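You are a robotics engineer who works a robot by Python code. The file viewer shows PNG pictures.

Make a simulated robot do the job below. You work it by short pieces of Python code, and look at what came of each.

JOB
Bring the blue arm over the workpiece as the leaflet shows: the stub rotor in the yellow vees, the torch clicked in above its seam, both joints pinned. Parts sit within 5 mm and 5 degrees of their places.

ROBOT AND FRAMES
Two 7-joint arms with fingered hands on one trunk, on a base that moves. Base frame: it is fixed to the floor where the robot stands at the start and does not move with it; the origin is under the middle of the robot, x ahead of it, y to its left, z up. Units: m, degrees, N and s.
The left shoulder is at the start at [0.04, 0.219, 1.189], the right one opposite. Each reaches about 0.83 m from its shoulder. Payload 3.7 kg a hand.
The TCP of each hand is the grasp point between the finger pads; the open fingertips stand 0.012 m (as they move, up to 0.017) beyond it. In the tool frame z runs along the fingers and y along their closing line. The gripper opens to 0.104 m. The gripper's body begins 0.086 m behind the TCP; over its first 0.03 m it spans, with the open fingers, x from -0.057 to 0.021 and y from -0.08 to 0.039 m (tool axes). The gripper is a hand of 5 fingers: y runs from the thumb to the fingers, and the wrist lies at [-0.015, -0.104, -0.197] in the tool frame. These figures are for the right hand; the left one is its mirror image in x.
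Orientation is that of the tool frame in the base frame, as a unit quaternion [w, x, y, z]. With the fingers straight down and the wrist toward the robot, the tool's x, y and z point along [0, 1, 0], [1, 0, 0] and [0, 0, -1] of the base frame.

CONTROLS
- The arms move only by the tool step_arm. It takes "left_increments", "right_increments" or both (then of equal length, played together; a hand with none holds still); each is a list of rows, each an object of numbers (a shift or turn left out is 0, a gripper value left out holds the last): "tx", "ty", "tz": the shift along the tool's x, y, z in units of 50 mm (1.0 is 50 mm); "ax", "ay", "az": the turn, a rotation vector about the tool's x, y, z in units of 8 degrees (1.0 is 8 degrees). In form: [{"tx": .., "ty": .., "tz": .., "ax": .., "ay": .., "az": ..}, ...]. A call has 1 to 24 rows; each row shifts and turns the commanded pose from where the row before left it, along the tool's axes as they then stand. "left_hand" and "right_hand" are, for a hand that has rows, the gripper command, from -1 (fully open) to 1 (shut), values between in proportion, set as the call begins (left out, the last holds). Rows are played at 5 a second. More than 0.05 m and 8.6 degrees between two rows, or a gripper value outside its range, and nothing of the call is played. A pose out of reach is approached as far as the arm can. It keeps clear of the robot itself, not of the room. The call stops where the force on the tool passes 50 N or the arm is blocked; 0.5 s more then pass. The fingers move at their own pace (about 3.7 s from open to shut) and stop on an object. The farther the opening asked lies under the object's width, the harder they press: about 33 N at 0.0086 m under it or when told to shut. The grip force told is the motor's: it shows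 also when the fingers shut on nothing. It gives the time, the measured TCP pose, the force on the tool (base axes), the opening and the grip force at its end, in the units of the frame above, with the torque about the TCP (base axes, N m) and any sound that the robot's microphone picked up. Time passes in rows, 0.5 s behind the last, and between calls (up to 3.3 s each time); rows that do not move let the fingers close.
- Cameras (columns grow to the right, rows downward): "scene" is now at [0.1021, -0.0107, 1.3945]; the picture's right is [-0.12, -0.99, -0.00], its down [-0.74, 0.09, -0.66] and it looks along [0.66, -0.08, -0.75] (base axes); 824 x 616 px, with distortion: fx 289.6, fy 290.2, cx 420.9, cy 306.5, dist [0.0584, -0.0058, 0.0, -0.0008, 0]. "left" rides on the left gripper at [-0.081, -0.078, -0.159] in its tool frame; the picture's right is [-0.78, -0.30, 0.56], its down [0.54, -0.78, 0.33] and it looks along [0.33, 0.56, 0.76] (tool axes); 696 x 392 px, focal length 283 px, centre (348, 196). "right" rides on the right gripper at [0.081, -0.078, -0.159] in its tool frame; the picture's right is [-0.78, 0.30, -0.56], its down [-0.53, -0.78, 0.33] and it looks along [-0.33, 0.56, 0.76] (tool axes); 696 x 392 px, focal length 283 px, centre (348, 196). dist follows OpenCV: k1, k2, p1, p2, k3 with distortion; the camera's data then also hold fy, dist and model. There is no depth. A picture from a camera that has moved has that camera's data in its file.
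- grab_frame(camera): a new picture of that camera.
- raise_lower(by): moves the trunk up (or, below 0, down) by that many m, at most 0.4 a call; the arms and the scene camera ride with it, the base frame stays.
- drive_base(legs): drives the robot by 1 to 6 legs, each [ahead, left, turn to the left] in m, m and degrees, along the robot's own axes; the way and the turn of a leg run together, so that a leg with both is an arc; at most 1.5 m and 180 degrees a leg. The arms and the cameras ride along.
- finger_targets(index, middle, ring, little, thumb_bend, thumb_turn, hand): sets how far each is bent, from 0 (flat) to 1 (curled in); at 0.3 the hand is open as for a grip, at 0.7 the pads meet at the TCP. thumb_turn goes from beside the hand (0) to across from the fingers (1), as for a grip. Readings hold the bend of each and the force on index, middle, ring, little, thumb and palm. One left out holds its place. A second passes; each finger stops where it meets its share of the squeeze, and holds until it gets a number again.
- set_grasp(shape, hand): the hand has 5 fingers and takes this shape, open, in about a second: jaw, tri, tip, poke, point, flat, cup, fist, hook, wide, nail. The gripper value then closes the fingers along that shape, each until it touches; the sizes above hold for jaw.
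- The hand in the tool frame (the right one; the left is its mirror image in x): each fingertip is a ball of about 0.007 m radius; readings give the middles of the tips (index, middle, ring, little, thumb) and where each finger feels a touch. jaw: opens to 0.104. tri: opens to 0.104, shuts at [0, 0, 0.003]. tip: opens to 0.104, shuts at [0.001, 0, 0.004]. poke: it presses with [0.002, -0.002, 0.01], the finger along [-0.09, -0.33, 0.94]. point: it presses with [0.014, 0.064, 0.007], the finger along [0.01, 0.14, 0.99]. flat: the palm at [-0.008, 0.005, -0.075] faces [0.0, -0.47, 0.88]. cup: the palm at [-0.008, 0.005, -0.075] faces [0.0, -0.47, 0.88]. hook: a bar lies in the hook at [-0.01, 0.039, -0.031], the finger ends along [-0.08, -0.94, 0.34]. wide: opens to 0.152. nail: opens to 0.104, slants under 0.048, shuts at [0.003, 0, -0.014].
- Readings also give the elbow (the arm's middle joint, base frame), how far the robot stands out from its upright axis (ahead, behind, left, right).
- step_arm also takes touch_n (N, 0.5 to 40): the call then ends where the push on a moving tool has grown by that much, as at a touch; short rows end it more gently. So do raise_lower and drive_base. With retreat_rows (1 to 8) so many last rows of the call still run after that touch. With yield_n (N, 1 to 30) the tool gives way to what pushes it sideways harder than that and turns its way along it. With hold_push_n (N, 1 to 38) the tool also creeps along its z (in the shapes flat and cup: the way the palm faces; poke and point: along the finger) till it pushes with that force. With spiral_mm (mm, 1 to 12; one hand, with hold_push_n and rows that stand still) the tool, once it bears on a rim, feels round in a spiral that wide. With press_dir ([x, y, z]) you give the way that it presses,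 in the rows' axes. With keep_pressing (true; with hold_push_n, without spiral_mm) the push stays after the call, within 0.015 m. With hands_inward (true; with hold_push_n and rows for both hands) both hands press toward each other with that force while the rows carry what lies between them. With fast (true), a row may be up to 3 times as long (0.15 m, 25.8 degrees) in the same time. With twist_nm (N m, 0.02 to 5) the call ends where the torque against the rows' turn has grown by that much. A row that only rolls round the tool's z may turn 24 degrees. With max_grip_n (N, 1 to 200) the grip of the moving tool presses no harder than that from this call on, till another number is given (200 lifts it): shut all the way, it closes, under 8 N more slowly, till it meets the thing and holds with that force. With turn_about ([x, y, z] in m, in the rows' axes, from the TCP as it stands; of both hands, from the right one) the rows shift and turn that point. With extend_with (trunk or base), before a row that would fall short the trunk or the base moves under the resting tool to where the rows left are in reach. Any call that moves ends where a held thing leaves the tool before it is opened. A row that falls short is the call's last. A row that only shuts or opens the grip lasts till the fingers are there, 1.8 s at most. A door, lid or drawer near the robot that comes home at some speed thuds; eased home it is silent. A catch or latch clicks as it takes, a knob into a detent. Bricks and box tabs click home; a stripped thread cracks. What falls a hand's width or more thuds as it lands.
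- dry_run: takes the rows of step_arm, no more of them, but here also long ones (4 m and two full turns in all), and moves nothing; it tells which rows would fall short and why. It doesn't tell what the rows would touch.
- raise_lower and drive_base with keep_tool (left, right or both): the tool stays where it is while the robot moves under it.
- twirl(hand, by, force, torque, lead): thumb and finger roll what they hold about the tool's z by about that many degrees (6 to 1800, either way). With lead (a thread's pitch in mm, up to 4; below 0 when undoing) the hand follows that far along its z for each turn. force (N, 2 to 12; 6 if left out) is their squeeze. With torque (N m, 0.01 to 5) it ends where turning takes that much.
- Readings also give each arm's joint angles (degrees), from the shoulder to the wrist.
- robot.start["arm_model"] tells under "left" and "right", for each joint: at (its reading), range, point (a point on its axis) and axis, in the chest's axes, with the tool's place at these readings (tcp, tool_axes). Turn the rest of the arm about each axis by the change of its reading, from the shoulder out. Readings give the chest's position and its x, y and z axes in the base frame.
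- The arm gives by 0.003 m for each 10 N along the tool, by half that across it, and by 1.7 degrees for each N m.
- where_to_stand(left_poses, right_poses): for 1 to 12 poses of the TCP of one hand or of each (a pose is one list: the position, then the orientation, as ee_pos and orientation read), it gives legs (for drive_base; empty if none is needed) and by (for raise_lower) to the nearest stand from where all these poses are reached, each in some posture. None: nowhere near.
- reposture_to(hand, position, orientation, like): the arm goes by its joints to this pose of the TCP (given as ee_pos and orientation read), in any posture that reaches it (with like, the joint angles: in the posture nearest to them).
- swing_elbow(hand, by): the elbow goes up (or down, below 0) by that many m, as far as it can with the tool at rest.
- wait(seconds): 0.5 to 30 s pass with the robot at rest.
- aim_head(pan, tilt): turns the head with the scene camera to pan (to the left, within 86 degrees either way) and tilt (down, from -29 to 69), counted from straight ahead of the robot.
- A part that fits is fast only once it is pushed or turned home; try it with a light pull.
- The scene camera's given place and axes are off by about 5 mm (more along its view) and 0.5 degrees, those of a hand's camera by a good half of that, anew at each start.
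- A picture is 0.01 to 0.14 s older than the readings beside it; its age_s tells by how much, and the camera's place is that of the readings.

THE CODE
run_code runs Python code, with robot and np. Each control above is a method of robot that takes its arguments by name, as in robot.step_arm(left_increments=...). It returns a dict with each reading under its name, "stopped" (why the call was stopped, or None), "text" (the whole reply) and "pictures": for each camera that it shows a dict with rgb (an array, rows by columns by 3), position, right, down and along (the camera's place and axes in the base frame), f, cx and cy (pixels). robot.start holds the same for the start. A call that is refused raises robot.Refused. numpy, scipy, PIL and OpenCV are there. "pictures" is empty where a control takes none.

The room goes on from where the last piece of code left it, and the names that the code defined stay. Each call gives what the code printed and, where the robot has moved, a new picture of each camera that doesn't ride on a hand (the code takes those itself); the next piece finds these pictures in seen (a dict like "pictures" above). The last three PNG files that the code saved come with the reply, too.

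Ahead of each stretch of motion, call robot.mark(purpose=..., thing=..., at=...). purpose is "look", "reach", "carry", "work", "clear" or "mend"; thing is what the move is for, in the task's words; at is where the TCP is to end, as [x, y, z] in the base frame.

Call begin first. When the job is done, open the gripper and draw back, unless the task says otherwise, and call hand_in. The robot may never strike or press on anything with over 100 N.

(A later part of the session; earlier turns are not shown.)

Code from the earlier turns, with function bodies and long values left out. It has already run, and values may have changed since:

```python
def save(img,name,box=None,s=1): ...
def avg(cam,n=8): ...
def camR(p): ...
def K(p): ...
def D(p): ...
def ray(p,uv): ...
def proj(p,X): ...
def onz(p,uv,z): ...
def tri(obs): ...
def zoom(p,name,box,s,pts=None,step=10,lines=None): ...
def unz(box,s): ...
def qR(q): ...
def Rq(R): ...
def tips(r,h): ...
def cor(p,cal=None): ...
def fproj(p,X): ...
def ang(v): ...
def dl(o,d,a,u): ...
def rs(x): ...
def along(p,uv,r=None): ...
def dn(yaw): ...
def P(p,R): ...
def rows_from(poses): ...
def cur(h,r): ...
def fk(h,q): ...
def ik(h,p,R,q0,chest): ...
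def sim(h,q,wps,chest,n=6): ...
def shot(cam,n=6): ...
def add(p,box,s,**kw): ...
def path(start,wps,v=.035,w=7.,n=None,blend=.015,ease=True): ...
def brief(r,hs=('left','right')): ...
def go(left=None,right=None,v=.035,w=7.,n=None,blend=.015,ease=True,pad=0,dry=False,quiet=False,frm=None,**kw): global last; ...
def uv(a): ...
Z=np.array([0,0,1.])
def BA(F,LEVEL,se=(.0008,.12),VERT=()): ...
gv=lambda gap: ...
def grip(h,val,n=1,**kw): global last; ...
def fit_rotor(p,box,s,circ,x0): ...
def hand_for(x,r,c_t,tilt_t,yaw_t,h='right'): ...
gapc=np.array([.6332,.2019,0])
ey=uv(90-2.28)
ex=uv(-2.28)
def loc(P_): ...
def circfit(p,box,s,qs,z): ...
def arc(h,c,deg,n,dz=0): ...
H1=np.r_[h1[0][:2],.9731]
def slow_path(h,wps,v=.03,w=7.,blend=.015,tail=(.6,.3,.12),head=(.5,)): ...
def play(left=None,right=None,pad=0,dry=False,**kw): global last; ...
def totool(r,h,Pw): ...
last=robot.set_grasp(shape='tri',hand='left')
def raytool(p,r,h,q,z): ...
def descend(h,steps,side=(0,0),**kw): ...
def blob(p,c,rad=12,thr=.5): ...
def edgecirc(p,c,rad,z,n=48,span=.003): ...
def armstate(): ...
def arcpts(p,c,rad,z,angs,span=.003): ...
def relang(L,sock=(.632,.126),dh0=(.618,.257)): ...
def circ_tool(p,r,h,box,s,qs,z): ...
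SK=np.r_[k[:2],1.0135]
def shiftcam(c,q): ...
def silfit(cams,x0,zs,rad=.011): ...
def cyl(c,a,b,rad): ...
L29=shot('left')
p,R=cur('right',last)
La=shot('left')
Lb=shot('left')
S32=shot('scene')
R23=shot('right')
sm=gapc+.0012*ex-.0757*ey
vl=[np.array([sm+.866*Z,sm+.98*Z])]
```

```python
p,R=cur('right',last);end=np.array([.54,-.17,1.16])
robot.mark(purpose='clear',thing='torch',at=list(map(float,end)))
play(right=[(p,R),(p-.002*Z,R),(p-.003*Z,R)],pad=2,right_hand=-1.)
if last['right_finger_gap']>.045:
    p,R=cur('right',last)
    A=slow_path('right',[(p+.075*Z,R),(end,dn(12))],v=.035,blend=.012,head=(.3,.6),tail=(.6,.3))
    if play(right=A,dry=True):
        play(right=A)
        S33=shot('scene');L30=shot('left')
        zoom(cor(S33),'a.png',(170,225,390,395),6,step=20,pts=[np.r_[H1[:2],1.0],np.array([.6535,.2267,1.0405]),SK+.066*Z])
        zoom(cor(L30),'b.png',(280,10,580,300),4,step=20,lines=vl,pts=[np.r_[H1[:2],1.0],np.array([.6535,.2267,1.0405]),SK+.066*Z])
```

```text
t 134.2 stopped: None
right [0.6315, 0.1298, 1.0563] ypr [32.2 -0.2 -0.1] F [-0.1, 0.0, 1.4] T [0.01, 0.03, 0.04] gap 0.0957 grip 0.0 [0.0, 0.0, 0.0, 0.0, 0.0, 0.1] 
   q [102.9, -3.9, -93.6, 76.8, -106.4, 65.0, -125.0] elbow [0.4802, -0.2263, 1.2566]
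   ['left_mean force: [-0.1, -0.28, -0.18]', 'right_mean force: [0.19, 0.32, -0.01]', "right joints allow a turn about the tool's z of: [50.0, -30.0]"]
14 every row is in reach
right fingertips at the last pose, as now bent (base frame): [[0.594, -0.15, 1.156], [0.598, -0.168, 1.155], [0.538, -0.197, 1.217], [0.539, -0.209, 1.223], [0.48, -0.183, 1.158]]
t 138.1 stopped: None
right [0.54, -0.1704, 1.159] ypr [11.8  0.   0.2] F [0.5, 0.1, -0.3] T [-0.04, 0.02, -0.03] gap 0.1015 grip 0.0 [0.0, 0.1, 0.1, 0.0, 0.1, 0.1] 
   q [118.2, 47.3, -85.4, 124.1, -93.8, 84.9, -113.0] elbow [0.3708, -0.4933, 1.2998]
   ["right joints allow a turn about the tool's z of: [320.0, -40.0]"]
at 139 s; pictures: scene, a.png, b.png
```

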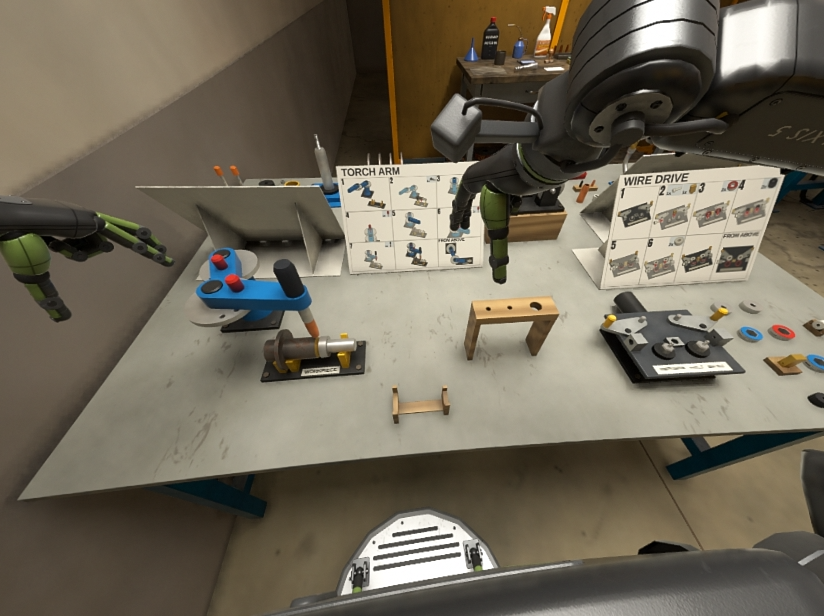

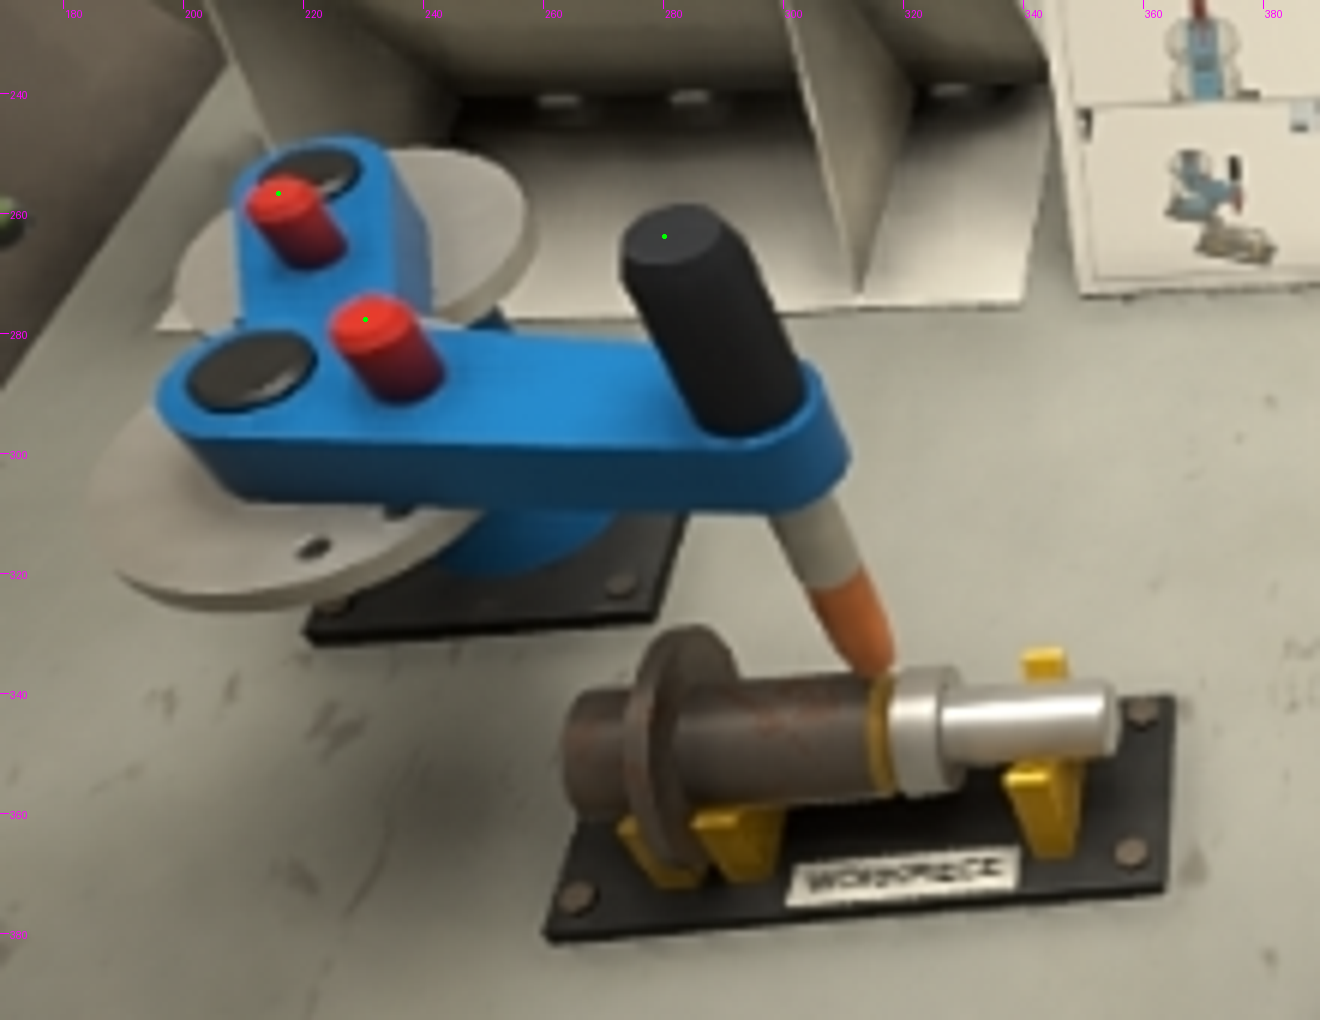

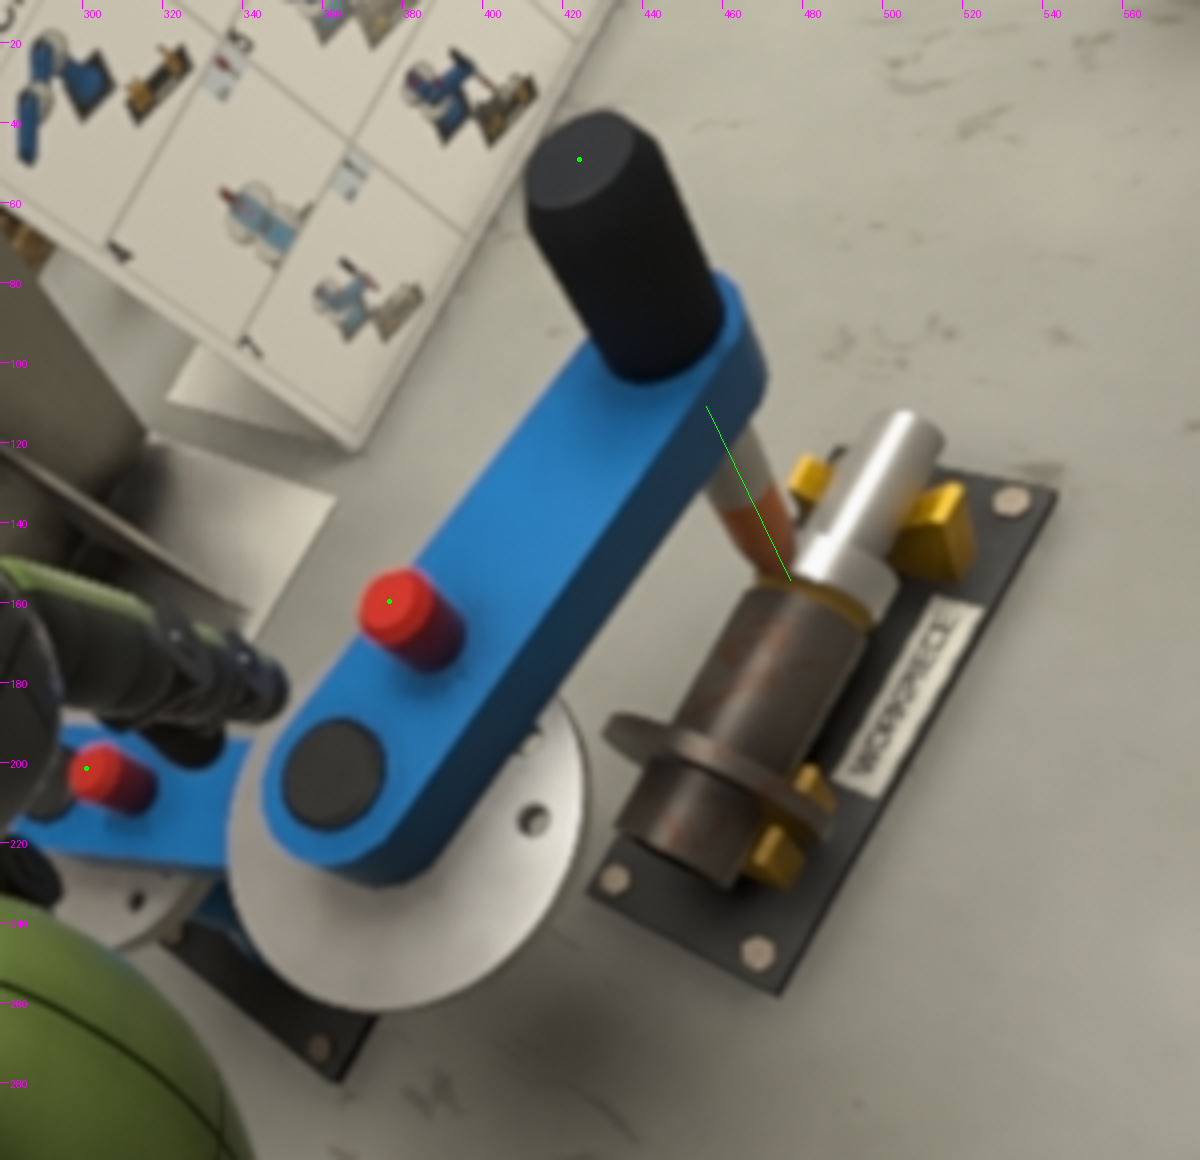

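```python
end=np.array([.49,.27,1.19])
A=slow_path('left',[(end,dn(-20))],v=.03,tail=(.6,.3))
if play(left=A,dry=True):
    robot.mark(purpose='clear',thing='blue arm',at=list(map(float,end)))
    play(left=A)
S34=shot('scene');zoom(cor(S34),'a.png',(170,225,390,395),6,step=20,pts=[np.r_[H1[:2],1.0],np.array([.6535,.2267,1.0405]),SK+.066*Z])
```

```text
6 every row is in reach
left fingertips at the last pose, as now bent (base frame): [[0.542, 0.242, 1.187], [0.548, 0.258, 1.186], [0.492, 0.296, 1.246], [0.494, 0.307, 1.252], [0.433, 0.291, 1.189]]
t 142.9 stopped: None
left [0.4898, 0.2699, 1.1898] ypr [-20.   -0.2   0.1] F [-0.1, -0.3, -0.1] T [0.0, 0.02, -0.02] gap 0.0975 grip 0.1 [0.0, 0.1, 0.0, 0.0, 0.0, 0.1] 
   q [107.2, 82.3, -63.7, 121.0, 101.4, -90.9, 22.6] elbow [0.2262, 0.4773, 1.2166]
   ["left joints allow a turn about the tool's z of: [130.0, -150.0]"]
at 143 s; pictures: scene, a.png
```

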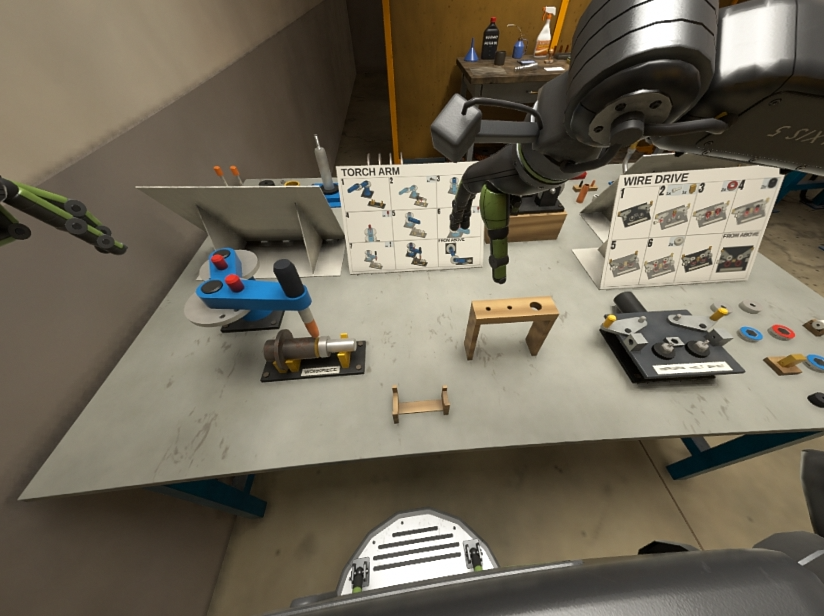

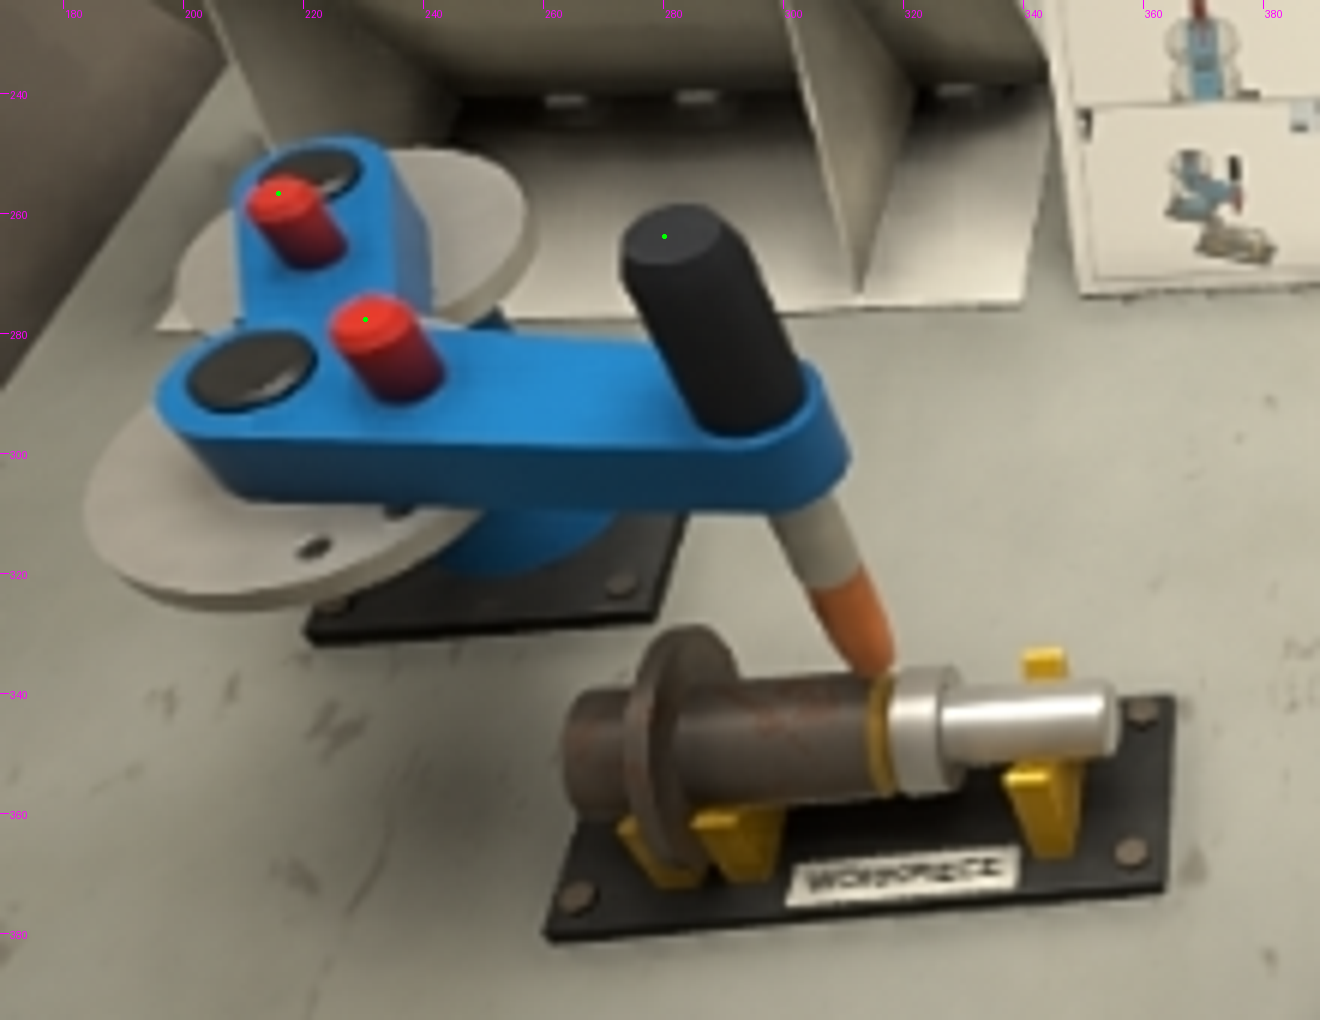

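Request:
hand_in()

```text
Handed in.
```

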